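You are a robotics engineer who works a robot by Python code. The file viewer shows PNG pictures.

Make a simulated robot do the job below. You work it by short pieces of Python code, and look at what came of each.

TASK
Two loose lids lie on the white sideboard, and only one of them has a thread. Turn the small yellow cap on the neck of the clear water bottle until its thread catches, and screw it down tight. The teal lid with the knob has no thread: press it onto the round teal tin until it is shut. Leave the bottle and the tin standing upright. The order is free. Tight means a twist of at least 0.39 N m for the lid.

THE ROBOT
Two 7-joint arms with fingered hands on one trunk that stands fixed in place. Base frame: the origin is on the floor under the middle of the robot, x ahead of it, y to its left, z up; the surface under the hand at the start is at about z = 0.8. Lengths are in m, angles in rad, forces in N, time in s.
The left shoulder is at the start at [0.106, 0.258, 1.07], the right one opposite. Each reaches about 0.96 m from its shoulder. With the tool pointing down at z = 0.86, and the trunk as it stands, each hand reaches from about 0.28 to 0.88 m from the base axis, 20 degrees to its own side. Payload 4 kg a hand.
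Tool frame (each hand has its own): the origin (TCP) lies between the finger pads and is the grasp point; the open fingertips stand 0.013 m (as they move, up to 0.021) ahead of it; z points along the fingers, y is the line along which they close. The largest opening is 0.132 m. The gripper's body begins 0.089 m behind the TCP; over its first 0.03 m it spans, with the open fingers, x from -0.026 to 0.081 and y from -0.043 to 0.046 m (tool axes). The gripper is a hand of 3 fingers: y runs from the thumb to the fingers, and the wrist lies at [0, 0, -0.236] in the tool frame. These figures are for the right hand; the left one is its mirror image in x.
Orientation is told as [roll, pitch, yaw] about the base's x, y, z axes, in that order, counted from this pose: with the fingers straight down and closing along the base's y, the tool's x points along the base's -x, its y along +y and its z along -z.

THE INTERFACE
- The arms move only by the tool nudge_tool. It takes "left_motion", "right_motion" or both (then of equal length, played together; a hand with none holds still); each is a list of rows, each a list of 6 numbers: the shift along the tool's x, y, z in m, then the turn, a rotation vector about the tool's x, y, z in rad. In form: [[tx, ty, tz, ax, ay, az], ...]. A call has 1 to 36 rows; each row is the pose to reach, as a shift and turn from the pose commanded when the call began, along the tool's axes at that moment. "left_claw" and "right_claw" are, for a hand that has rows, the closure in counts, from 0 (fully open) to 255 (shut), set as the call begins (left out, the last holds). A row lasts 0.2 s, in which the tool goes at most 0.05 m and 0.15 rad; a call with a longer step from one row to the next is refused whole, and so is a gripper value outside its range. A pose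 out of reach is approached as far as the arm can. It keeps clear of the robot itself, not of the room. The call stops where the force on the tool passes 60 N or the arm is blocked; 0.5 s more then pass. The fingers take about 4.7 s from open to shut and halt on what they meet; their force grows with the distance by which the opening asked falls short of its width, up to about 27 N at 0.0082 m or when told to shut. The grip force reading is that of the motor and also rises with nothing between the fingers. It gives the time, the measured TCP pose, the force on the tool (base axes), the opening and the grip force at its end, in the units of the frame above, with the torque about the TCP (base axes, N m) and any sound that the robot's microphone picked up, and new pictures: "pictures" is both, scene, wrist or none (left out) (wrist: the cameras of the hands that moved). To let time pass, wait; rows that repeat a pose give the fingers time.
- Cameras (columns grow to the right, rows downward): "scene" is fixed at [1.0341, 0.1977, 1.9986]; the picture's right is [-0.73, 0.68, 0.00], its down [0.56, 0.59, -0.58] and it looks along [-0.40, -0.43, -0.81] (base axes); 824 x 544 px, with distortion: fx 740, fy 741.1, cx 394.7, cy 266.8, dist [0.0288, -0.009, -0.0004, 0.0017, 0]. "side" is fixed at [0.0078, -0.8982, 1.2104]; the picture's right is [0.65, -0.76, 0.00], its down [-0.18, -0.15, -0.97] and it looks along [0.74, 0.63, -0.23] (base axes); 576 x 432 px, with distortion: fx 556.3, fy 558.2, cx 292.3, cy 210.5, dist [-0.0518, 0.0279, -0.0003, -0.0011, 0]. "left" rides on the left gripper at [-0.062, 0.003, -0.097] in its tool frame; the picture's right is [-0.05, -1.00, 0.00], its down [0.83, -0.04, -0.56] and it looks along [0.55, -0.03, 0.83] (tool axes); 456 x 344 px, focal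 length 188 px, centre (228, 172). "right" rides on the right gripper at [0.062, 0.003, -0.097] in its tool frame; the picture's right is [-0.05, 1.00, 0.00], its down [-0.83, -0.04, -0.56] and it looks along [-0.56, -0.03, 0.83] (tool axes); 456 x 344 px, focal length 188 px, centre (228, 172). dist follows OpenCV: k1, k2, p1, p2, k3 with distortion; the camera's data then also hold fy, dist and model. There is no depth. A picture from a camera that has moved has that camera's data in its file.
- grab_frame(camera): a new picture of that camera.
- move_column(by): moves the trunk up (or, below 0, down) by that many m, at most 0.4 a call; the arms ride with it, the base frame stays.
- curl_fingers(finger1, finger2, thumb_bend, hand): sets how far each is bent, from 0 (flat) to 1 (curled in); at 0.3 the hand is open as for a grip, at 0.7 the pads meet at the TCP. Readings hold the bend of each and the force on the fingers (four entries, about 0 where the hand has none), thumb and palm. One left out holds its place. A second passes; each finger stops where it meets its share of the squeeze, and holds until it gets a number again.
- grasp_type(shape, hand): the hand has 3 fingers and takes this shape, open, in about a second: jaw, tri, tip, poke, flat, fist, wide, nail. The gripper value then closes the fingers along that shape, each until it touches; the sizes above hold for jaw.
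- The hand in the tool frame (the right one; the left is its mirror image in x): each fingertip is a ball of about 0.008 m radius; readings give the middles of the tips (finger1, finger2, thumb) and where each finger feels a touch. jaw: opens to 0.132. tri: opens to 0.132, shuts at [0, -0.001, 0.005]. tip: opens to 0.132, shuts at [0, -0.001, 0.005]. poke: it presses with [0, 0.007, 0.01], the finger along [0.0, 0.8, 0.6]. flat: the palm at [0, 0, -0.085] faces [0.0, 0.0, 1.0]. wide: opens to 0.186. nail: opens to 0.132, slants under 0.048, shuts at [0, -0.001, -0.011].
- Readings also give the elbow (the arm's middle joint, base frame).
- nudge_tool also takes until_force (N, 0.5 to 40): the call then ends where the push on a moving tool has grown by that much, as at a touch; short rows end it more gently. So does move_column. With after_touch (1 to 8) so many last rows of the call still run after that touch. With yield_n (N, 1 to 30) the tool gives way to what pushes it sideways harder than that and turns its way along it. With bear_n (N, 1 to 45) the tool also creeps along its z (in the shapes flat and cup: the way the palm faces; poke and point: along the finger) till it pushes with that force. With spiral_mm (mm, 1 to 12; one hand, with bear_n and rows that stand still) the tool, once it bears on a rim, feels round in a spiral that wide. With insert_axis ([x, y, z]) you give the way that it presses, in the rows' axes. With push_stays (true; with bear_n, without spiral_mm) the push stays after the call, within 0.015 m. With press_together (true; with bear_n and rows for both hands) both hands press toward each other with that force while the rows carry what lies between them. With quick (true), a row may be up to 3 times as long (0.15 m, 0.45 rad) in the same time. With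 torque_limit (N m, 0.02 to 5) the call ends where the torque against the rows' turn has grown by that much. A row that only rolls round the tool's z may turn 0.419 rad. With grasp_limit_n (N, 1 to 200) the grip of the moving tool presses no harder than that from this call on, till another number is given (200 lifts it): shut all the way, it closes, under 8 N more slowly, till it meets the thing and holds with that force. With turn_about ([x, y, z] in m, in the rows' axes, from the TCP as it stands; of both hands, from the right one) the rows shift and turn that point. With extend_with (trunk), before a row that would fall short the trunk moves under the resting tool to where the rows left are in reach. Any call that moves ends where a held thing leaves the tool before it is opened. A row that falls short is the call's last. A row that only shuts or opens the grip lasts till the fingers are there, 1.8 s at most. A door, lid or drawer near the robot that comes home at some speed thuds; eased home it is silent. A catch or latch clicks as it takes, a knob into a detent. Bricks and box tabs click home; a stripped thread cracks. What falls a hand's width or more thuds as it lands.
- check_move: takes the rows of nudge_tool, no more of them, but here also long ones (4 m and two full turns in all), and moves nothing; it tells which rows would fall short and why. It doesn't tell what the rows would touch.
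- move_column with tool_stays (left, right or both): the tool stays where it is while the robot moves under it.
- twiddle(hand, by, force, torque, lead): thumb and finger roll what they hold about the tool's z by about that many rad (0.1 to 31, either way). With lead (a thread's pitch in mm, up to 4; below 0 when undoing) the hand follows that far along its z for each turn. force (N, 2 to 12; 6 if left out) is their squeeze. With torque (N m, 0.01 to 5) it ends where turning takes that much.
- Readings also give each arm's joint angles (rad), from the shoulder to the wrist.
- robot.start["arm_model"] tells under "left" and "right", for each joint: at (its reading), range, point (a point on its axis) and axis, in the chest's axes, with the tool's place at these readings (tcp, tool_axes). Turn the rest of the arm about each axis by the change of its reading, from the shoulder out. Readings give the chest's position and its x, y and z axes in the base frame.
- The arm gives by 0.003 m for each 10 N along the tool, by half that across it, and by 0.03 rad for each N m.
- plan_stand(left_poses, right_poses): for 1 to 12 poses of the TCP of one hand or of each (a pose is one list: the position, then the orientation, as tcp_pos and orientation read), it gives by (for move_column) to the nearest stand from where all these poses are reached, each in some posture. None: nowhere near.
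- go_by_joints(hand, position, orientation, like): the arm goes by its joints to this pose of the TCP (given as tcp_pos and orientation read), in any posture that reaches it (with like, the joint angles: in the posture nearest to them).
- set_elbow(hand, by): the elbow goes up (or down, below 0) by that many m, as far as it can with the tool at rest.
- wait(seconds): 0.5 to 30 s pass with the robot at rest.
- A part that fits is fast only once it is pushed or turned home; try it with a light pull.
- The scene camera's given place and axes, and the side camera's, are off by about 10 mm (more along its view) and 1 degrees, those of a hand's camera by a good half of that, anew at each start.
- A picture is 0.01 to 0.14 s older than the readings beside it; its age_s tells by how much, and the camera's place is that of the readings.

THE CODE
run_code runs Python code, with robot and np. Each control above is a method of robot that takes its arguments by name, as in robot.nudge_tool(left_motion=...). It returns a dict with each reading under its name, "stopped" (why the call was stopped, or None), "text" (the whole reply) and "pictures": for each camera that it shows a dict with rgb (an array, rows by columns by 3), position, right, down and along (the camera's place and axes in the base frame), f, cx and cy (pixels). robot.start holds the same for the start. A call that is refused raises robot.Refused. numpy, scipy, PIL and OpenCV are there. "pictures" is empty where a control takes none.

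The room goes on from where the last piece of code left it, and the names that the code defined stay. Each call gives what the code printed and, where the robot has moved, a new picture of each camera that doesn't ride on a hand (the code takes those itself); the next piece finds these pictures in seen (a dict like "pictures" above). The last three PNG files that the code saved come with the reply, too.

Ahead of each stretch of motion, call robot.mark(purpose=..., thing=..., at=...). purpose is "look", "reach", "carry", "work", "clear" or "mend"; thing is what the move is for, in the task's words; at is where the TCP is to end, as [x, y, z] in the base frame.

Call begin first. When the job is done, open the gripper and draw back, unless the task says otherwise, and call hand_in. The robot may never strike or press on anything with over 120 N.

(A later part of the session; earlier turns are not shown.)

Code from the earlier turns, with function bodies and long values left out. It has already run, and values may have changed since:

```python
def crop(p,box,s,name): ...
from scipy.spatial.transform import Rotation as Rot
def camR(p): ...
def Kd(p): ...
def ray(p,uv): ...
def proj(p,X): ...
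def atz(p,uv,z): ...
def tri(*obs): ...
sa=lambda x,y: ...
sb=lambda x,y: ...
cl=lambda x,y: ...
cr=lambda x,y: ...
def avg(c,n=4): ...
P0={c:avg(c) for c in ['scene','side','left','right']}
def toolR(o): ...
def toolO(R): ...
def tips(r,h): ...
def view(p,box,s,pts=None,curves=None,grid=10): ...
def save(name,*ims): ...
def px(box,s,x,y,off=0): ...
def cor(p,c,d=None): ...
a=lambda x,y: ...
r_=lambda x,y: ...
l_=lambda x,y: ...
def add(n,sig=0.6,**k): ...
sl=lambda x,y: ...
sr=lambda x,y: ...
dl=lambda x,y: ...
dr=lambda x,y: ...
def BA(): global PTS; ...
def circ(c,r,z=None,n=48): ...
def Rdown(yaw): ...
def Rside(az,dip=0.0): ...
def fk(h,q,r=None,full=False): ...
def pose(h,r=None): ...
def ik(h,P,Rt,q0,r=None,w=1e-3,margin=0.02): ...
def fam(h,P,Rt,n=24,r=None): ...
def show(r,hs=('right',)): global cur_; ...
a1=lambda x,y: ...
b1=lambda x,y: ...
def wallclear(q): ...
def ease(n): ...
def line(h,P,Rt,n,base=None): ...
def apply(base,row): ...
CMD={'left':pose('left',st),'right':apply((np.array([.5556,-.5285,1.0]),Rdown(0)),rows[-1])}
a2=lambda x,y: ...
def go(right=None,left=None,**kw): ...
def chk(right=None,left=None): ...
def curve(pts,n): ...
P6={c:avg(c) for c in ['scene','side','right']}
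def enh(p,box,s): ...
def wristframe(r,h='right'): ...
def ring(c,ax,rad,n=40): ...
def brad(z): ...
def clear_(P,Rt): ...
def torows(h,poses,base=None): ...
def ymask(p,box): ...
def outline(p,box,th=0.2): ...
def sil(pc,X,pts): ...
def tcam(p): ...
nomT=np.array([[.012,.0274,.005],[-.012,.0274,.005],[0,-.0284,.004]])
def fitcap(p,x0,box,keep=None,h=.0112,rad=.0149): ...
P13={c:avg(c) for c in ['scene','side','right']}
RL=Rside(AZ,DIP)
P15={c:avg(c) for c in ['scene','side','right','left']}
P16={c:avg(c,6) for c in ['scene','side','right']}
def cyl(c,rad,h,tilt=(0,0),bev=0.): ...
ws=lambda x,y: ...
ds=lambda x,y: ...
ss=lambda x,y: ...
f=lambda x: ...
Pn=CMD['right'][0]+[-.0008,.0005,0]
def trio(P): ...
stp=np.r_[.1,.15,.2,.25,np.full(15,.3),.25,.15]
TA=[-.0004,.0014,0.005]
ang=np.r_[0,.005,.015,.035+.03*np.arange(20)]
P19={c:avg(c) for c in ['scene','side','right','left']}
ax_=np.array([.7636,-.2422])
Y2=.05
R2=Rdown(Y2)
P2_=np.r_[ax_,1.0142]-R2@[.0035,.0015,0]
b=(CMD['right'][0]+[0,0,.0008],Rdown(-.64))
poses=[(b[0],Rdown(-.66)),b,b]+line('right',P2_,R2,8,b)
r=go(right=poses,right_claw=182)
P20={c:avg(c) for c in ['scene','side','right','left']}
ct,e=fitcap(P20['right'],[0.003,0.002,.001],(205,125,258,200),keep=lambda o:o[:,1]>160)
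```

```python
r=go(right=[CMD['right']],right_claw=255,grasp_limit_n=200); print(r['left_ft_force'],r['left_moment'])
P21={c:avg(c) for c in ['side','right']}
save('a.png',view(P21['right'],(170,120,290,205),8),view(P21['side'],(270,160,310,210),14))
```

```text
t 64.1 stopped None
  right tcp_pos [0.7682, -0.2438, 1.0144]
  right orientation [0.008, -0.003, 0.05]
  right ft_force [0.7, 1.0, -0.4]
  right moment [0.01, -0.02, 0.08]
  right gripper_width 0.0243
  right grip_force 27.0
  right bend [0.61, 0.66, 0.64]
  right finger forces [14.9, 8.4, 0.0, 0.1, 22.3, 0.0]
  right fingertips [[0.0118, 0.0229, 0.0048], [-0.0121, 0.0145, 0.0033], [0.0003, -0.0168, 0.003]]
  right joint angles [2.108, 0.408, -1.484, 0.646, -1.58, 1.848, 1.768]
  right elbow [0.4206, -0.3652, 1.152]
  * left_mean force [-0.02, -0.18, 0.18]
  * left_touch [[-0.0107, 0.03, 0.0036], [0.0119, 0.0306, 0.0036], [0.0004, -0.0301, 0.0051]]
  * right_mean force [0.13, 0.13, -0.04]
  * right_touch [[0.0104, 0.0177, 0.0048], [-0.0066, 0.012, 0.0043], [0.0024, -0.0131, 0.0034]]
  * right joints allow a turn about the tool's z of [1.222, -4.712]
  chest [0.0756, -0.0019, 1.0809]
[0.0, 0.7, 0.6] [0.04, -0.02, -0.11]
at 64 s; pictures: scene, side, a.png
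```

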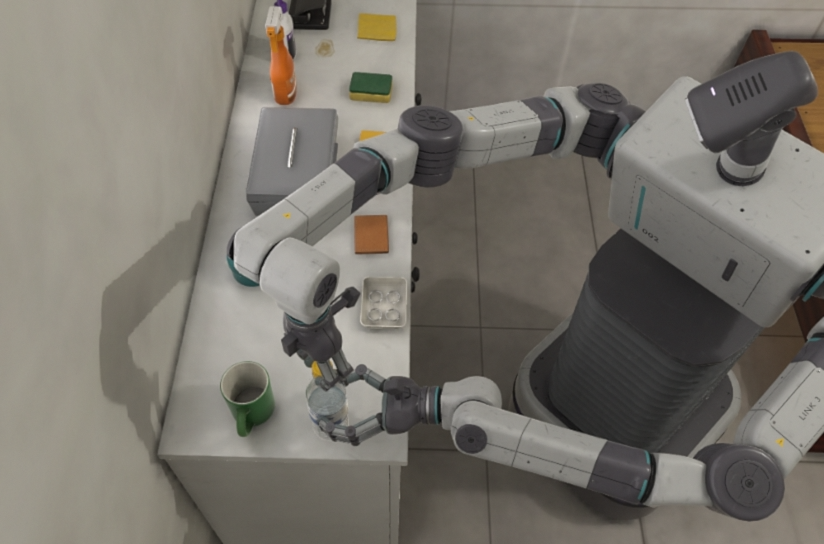

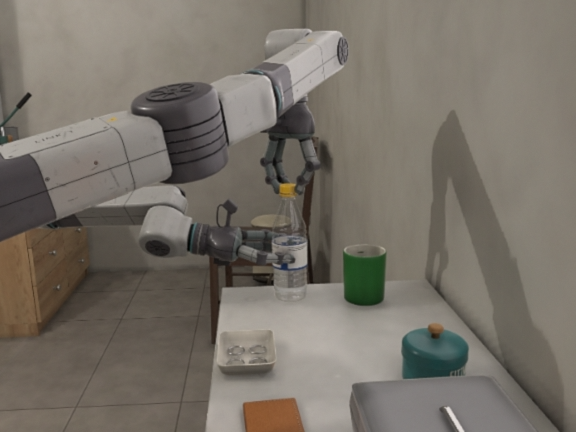

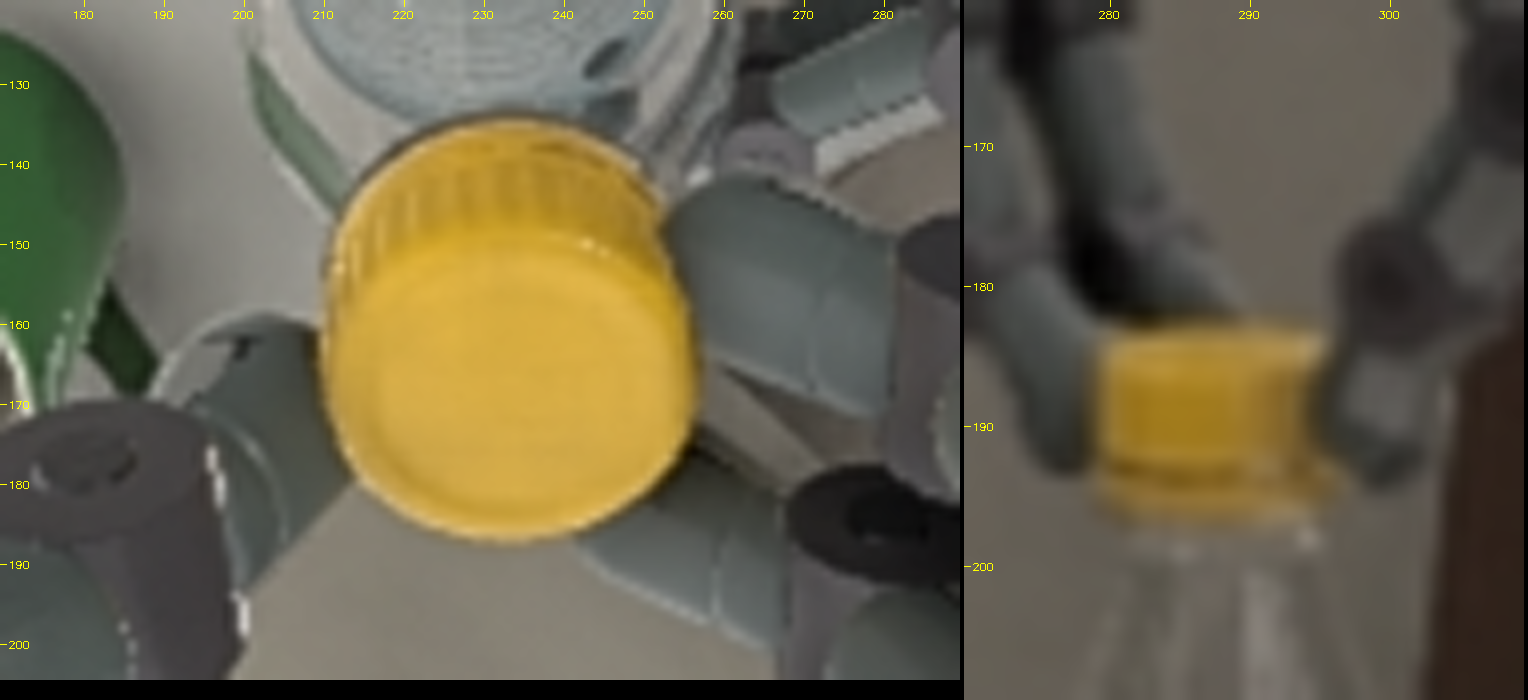

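```python
robot.mark(purpose='work',thing='tighten the small yellow cap',at=[.766,-.244,1.014])
ang=np.r_[.03,.07+.05*np.arange(9)]
r=robot.nudge_tool(right_motion=[[0,0,0,0,0,float(a_)] for a_ in ang],torque_limit=0.44,turn_about=[.005,.006,.005])
show(r,['right','left'])
P22={c:avg(c) for c in ['scene','side','right','left']}; r22=r
save('a.png',view(P22['right'],(170,120,290,205),8),view(P22['side'],(270,160,310,210),14)); save('b.png',view(P22['left'],(130,60,330,290),4,grid=20),view(P20['left'],(130,60,330,290),4,grid=20))
```

```text
t 67.8 stopped None
  right tcp_pos [0.7652, -0.2464, 1.0147]
  right orientation [0.005, -0.004, -0.407]
  right ft_force [3.0, 1.2, -0.8]
  right moment [0.08, 0.02, 0.47]
  right gripper_width 0.0225
  right grip_force 27.1
  right bend [0.61, 0.68, 0.64]
  right finger forces [21.2, 5.8, 0.1, 0.0, 25.3, 0.0]
  right fingertips [[0.0118, 0.0229, 0.0048], [-0.0119, 0.0125, 0.0017], [0.0003, -0.0168, 0.003]]
  right joint angles [2.107, 0.424, -1.48, 0.672, -1.583, 1.848, 2.236]
  right elbow [0.4192, -0.3693, 1.1494]
  left tcp_pos [0.7578, -0.2399, 0.8885]
  left orientation [0.02, -1.401, -0.889]
  left ft_force [-1.6, -1.8, 3.3]
  left moment [0.05, -0.19, -0.46]
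  left gripper_width 0.0549
  left grip_force 15.6
  left bend [0.53, 0.53, 0.54]
  left finger forces [6.9, 7.7, 0.0, 0.0, 16.9, 0.0]
  left fingertips [[-0.0118, 0.0365, 0.005], [0.0117, 0.0368, 0.0047], [0.0001, -0.0347, 0.0039]]
  left joint angles [1.529, 0.133, -1.335, 1.215, -2.592, 0.274, -0.927]
  left elbow [0.4302, 0.2729, 0.9651]
  * left_touch [[-0.0112, 0.031, 0.0036], [0.0114, 0.0306, 0.0053], [0.0005, -0.029, 0.005]]
  * right_touch [[0.0101, 0.0189, 0.005], [-0.0064, 0.0088, 0.0024], [0.0026, -0.0114, 0.0017]]
  * right joints allow a turn about the tool's z of [0.698, -5.236]
  chest [0.0753, -0.0018, 1.0809]
at 68 s; pictures: scene, side, a.png, b.png
```

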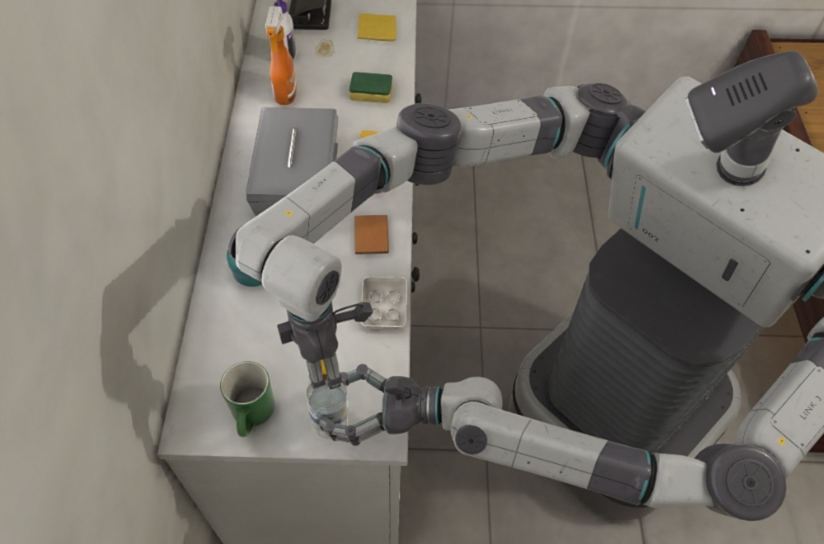

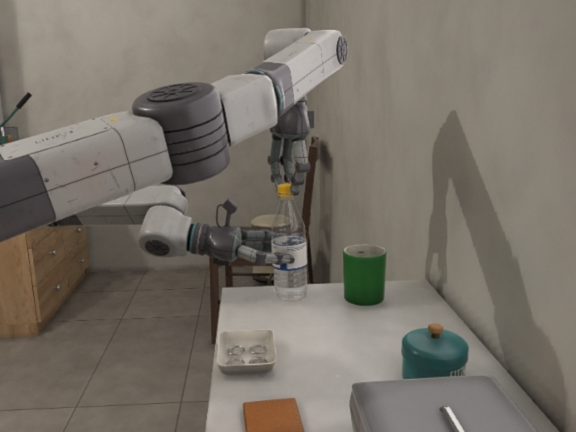

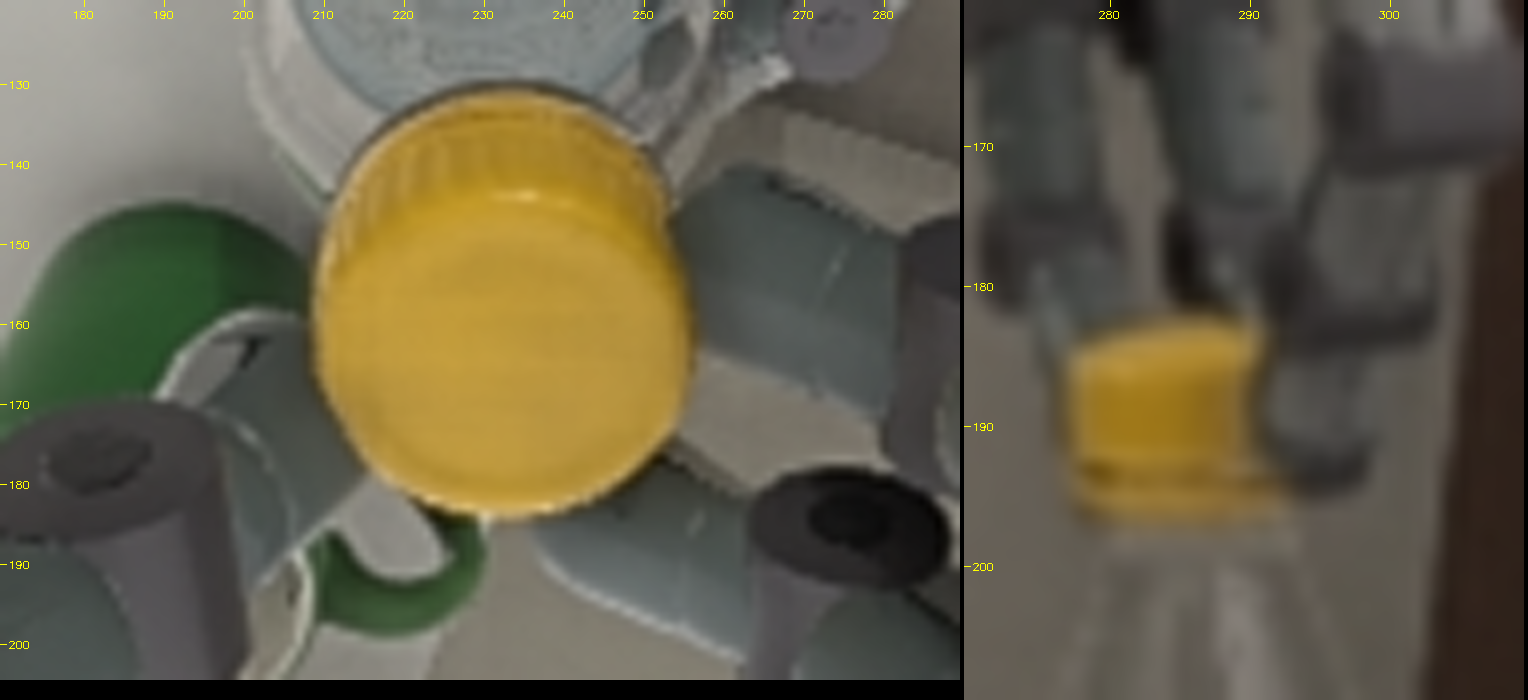

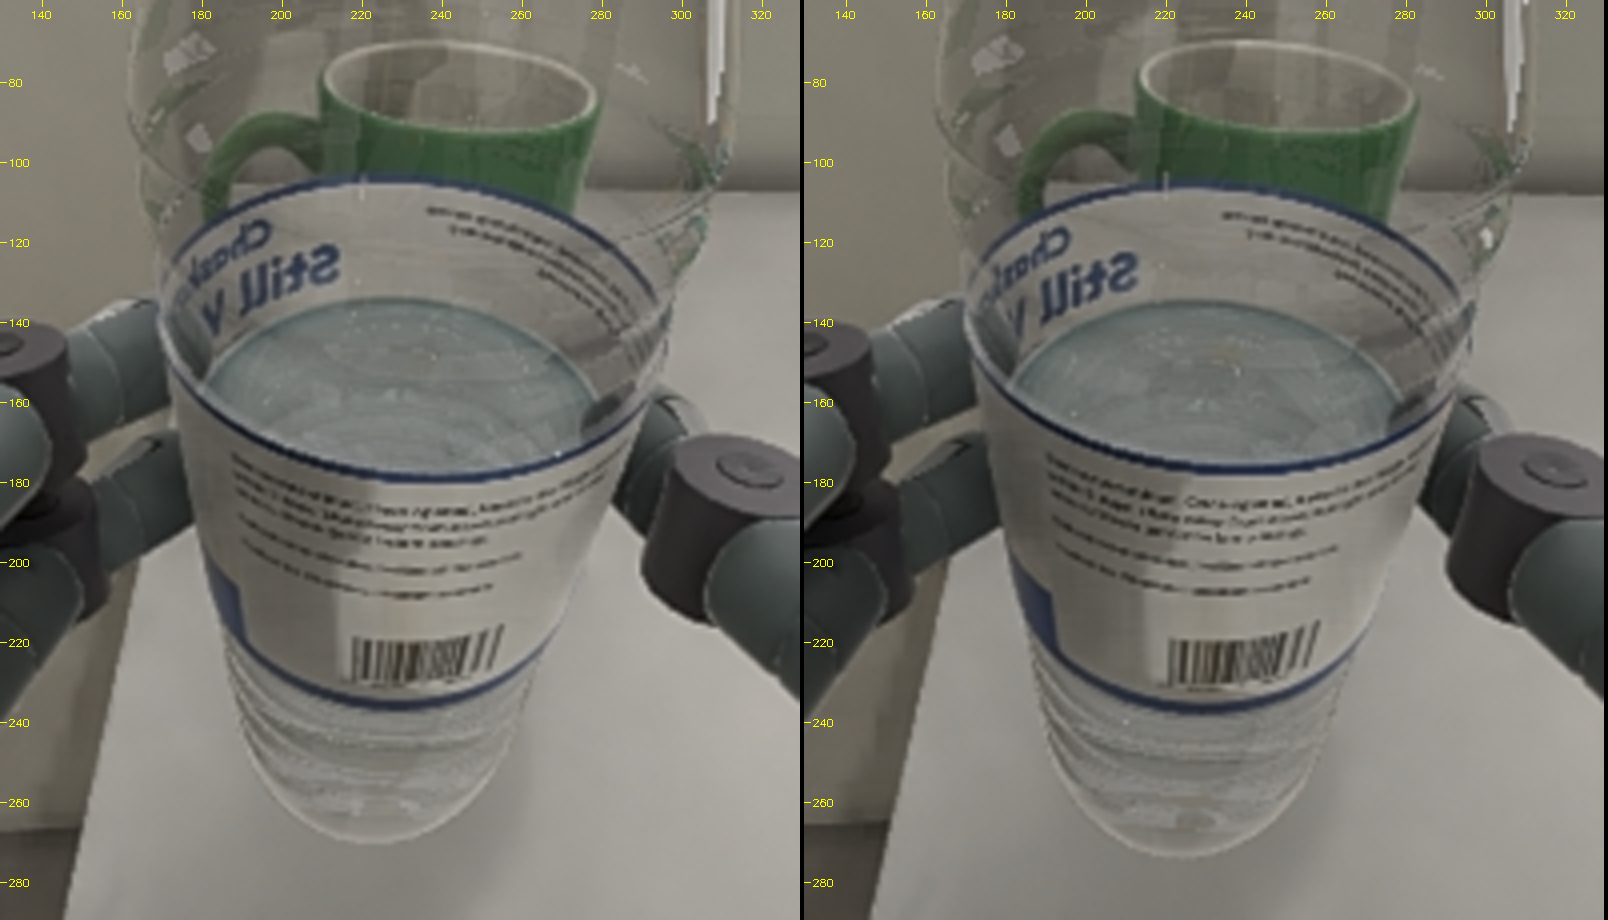

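```python
b=CMD['right']; piv=b[0]+b[1]@[.005,.006,.005]; Rr=b[1]@Rot.from_rotvec([0,0,ang[-1]]).as_matrix()
CMD['right']=(piv-Rr@[.005,.006,.005],Rr); print(CMD['right'][0],toolO(Rr))
p=CMD['right'][0]; Rb=Rdown(-.37); pb=p+[.002,-.001,0]
poses=[(p+[.001,-.0005,0],Rdown(-.39)),(pb,Rb),(pb,Rb),(pb,Rb)]+[(q,Rb) for q in curve([pb,pb+[-.002,0,.03],[.735,-.27,1.06],[.65,-.34,1.07]],10)]
chk(right=poses)
robot.mark(purpose='clear',thing='small yellow cap',at=[.65,-.34,1.07])
r=go(right=poses,right_claw=0); show(r,['left'])
P23={c:avg(c) for c in ['scene','side','right','left']}
save('b.png',view(P23['side'],(255,160,325,310),7),view(P16['side'],(255,160,325,310),7))
```

```text
[ 0.76399585 -0.24529793  1.0142    ] [ 0.    0.   -0.42]
every row is in reach
right fingertips at the last pose, as now bent (base frame): [[0.647, -0.315, 1.065], [0.666, -0.334, 1.067], [0.644, -0.356, 1.067]]
t 71.6 stopped None
  right tcp_pos [0.6485, -0.3422, 1.0688]
  right orientation [0.001, -0.001, -0.374]
  right ft_force [-1.0, 1.0, 0.3]
  right moment [-0.01, 0.01, -0.01]
  right gripper_width 0.132
  right grip_force 0.0
  right bend [0.3, 0.3, 0.29]
  right finger forces [0.1, 0.0, 0.0, 0.0, 0.1, 0.0]
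  right fingertips [[0.0115, 0.0743, 0.0048], [-0.012, 0.0739, 0.0052], [-0.0001, -0.0744, 0.0055]]
  right joint angles [2.279, 0.859, -1.58, 1.201, -1.426, 1.943, 2.313]
  right elbow [0.3269, -0.4957, 1.1703]
  * left_touch [[-0.0108, 0.0304, 0.0048], [0.0117, 0.0314, 0.0046], [-0.0003, -0.0284, 0.0048]]
  * right joints allow a turn about the tool's z of [0.698, -5.236]
  chest [0.0749, -0.0024, 1.0805]
t 71.6 stopped None
  left tcp_pos [0.7612, -0.2395, 0.8879]
  left orientation [-0.004, -1.398, -0.852]
  left ft_force [0.6, 0.1, 0.9]
  left moment [0.0, 0.01, 0.01]
  left gripper_width 0.0545
  left grip_force 15.7
  left bend [0.53, 0.53, 0.54]
  left finger forces [7.6, 7.3, 0.0, 0.0, 15.3, 0.0]
  left fingertips [[-0.0118, 0.0365, 0.005], [0.0122, 0.036, 0.0055], [0.0001, -0.0347, 0.0039]]
  left joint angles [1.513, 0.129, -1.312, 1.22, -2.615, 0.293, -0.922]
  left elbow [0.4295, 0.2717, 0.9609]
  * left_touch [[-0.0108, 0.0304, 0.0048], [0.0117, 0.0314, 0.0046], [-0.0003, -0.0284, 0.0048]]
  * right joints allow a turn about the tool's z of [0.698, -5.236]
  chest [0.0749, -0.0024, 1.0805]
at 72 s; pictures: scene, side, b.png
```

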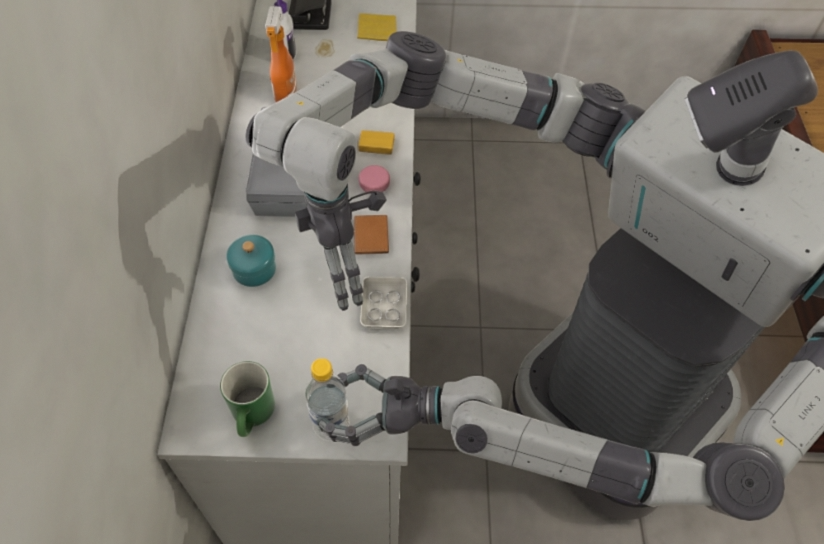

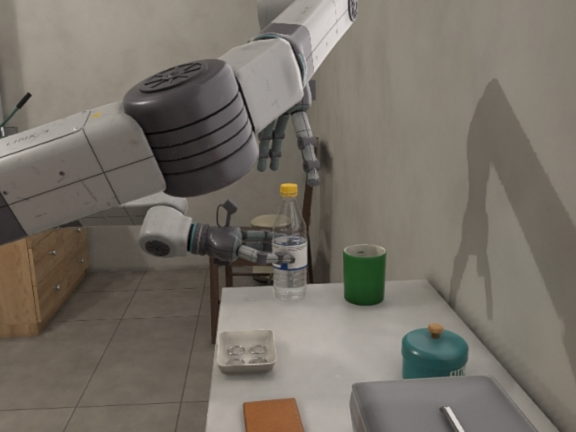

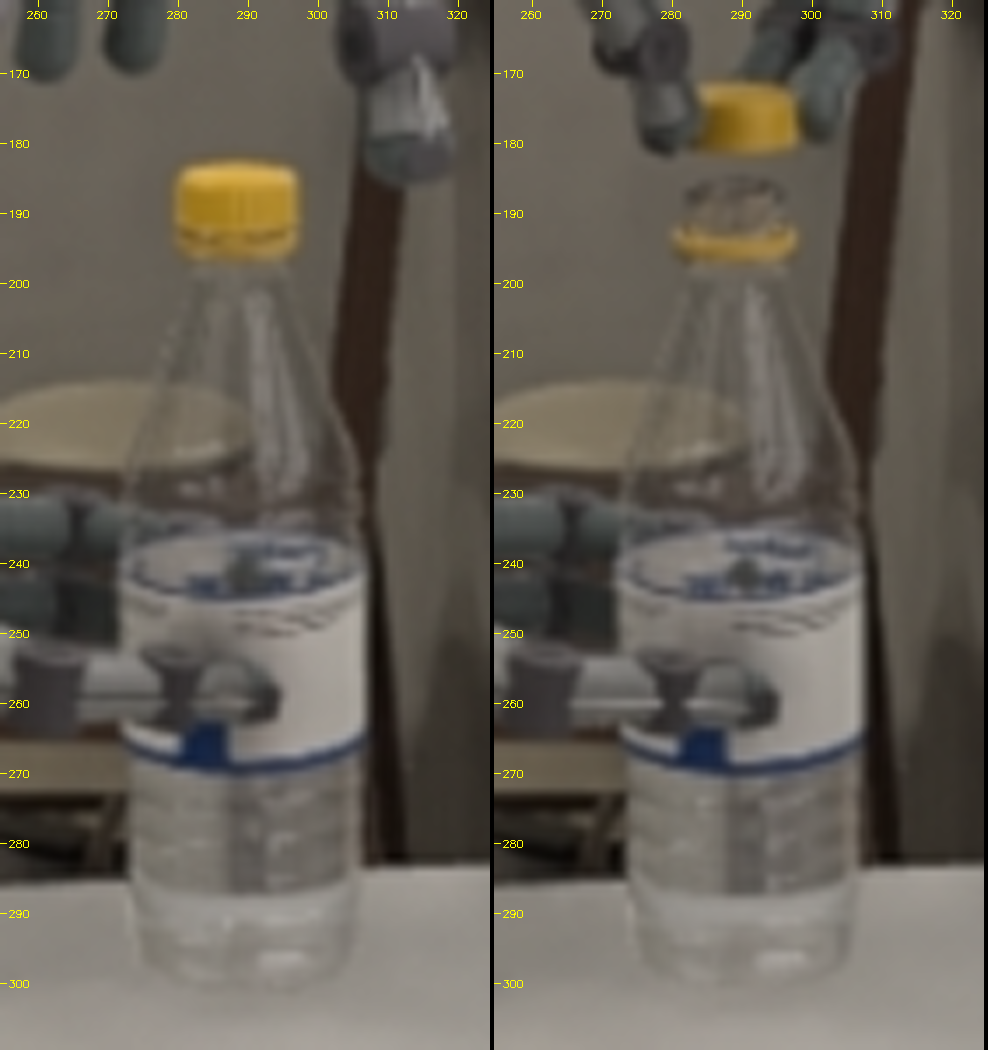

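```python
E=CMD['left'][0]-.14*RL[:,2]+[0,0,.02]
poses=[CMD['left']]*4+line('left',E,RL,9,CMD['left'])
res=robot.check_move(left_motion=torows('left',poses,CMD['left']))['text']; print(res)
if res.startswith('every row'):
    robot.mark(purpose='clear',thing='clear water bottle',at=[float(v) for v in E])
    r=go(left=poses,left_claw=0)
    PF={c:avg(c) for c in ['scene','side','right','left']}
    save('a.png',view(PF['scene'],(200,100,430,460),3,grid=20),view(P0['scene'],(200,100,430,460),3,grid=20))
    save('b.png',view(PF['side'],(255,160,325,310),6),enh(PF['side'],(398,312,478,384),8),enh(P6['side'],(398,312,478,384),8))
```

```text
every row is in reach
left fingertips at the last pose, as now bent (base frame): [[0.701, -0.116, 0.943], [0.699, -0.113, 0.919], [0.646, -0.161, 0.931]]
t 76.0 stopped None
  left tcp_pos [0.6699, -0.1355, 0.9307]
  left orientation [0.0, -1.398, -0.854]
  left ft_force [-0.5, -0.1, 0.1]
  left moment [-0.01, -0.03, -0.03]
  left gripper_width 0.1321
  left grip_force 0.1
  left bend [0.3, 0.3, 0.3]
  left finger forces [0.0, 0.0, 0.0, 0.0, 0.1, 0.1]
  left fingertips [[-0.012, 0.0739, 0.0049], [0.012, 0.0735, 0.0054], [0.0, -0.0752, 0.004]]
  left joint angles [1.393, 0.501, -1.169, 1.813, -2.637, 0.522, -0.894]
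  left elbow [0.3877, 0.3962, 0.9398]
  * left joints allow a turn about the tool's z of [2.618, -3.142]
  chest [0.0746, -0.0005, 1.081]
at 76 s; pictures: scene, side, a.png, b.png
```

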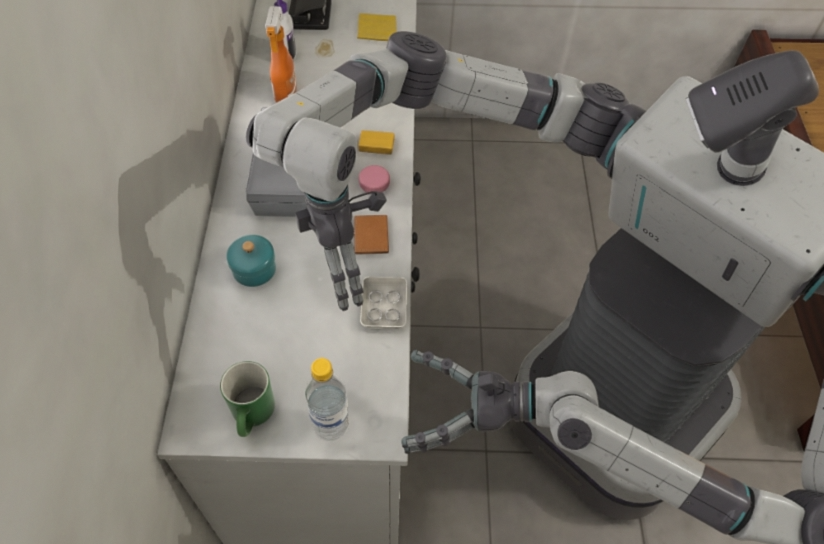

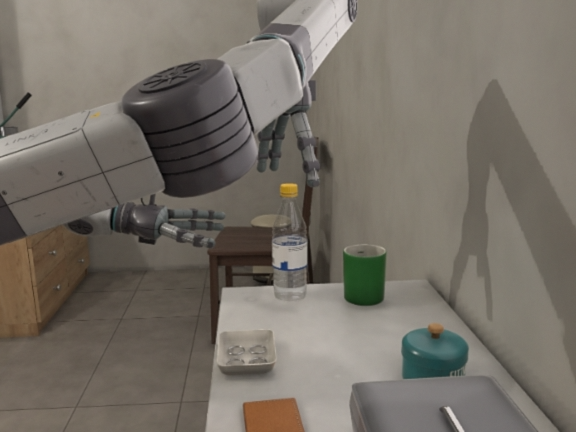

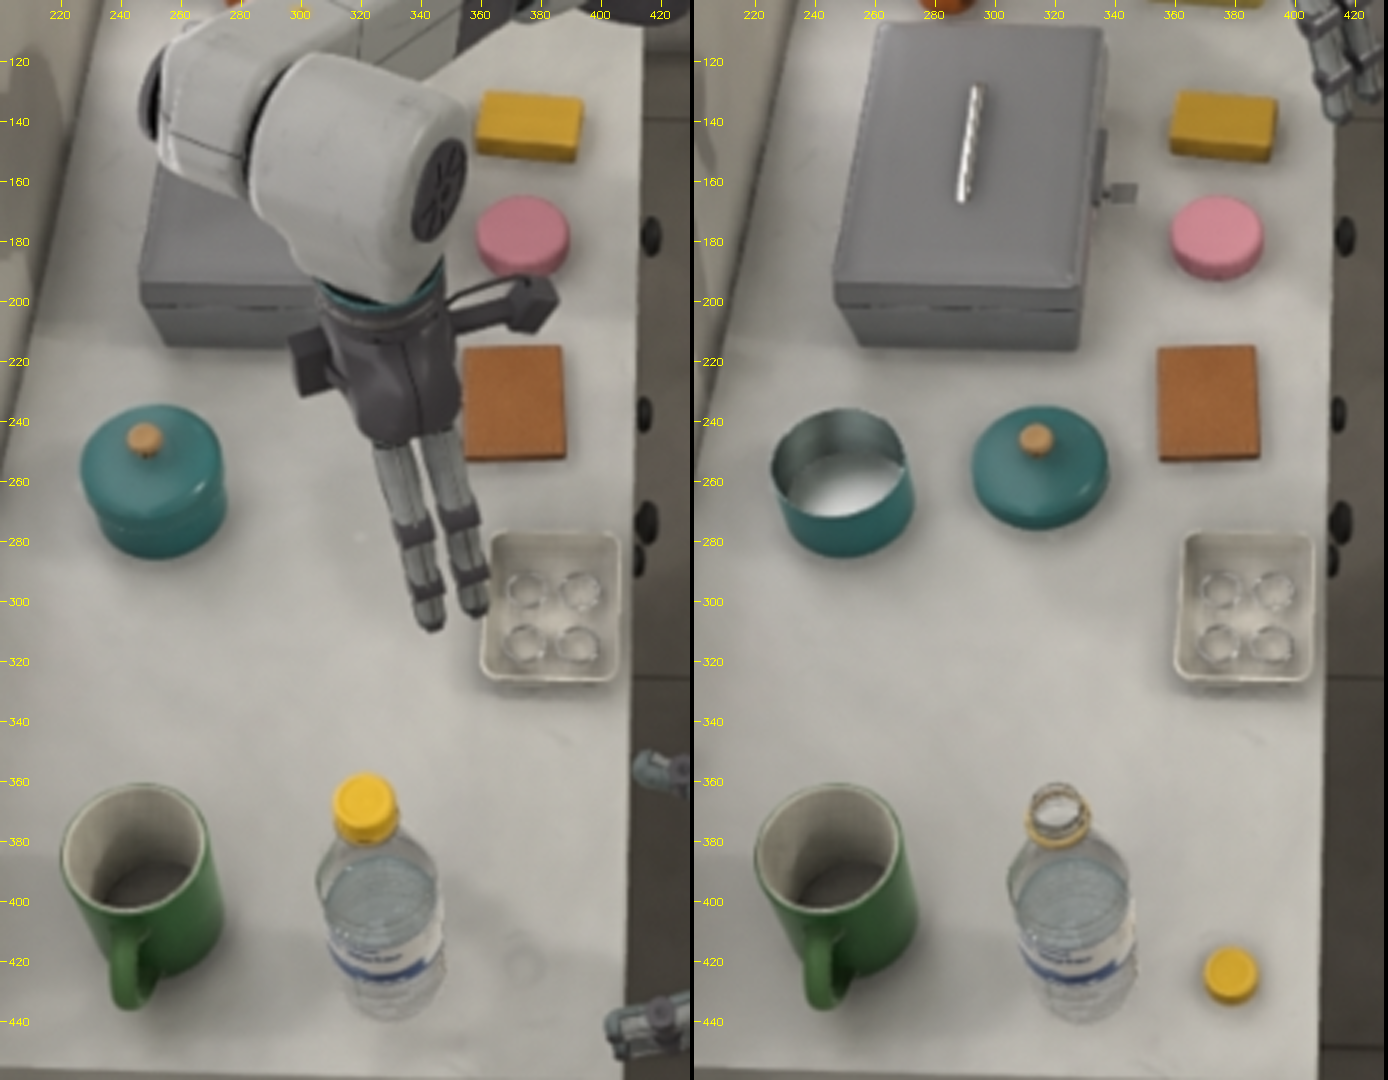

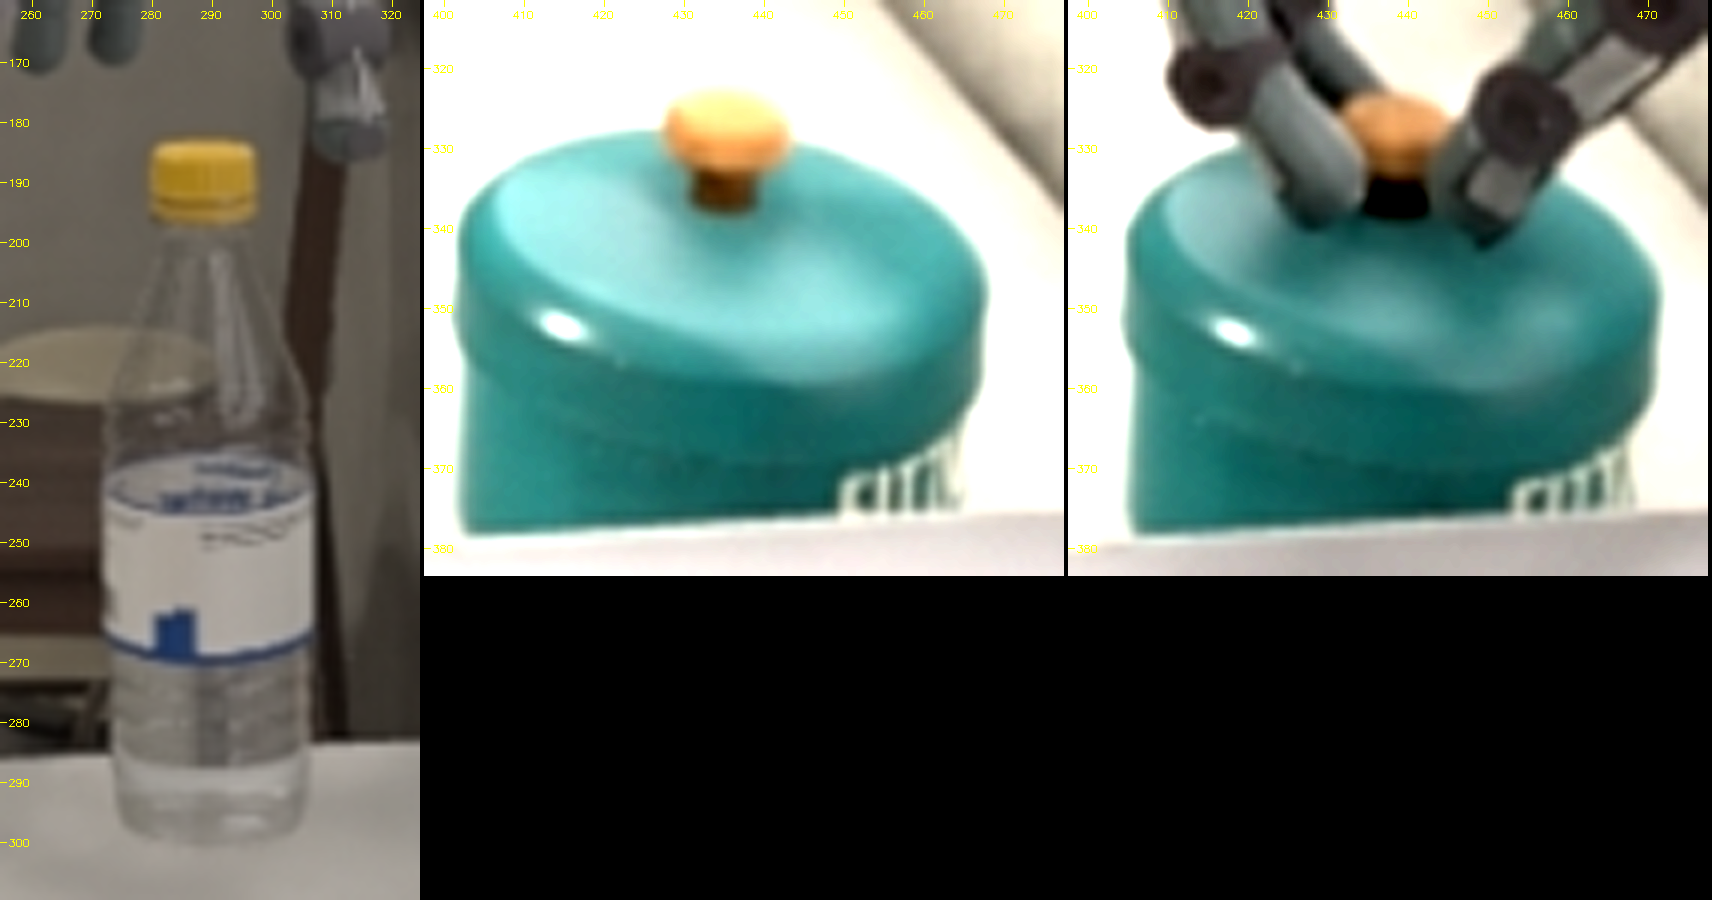

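Request:
hand_in()

```text
Handed in.
```

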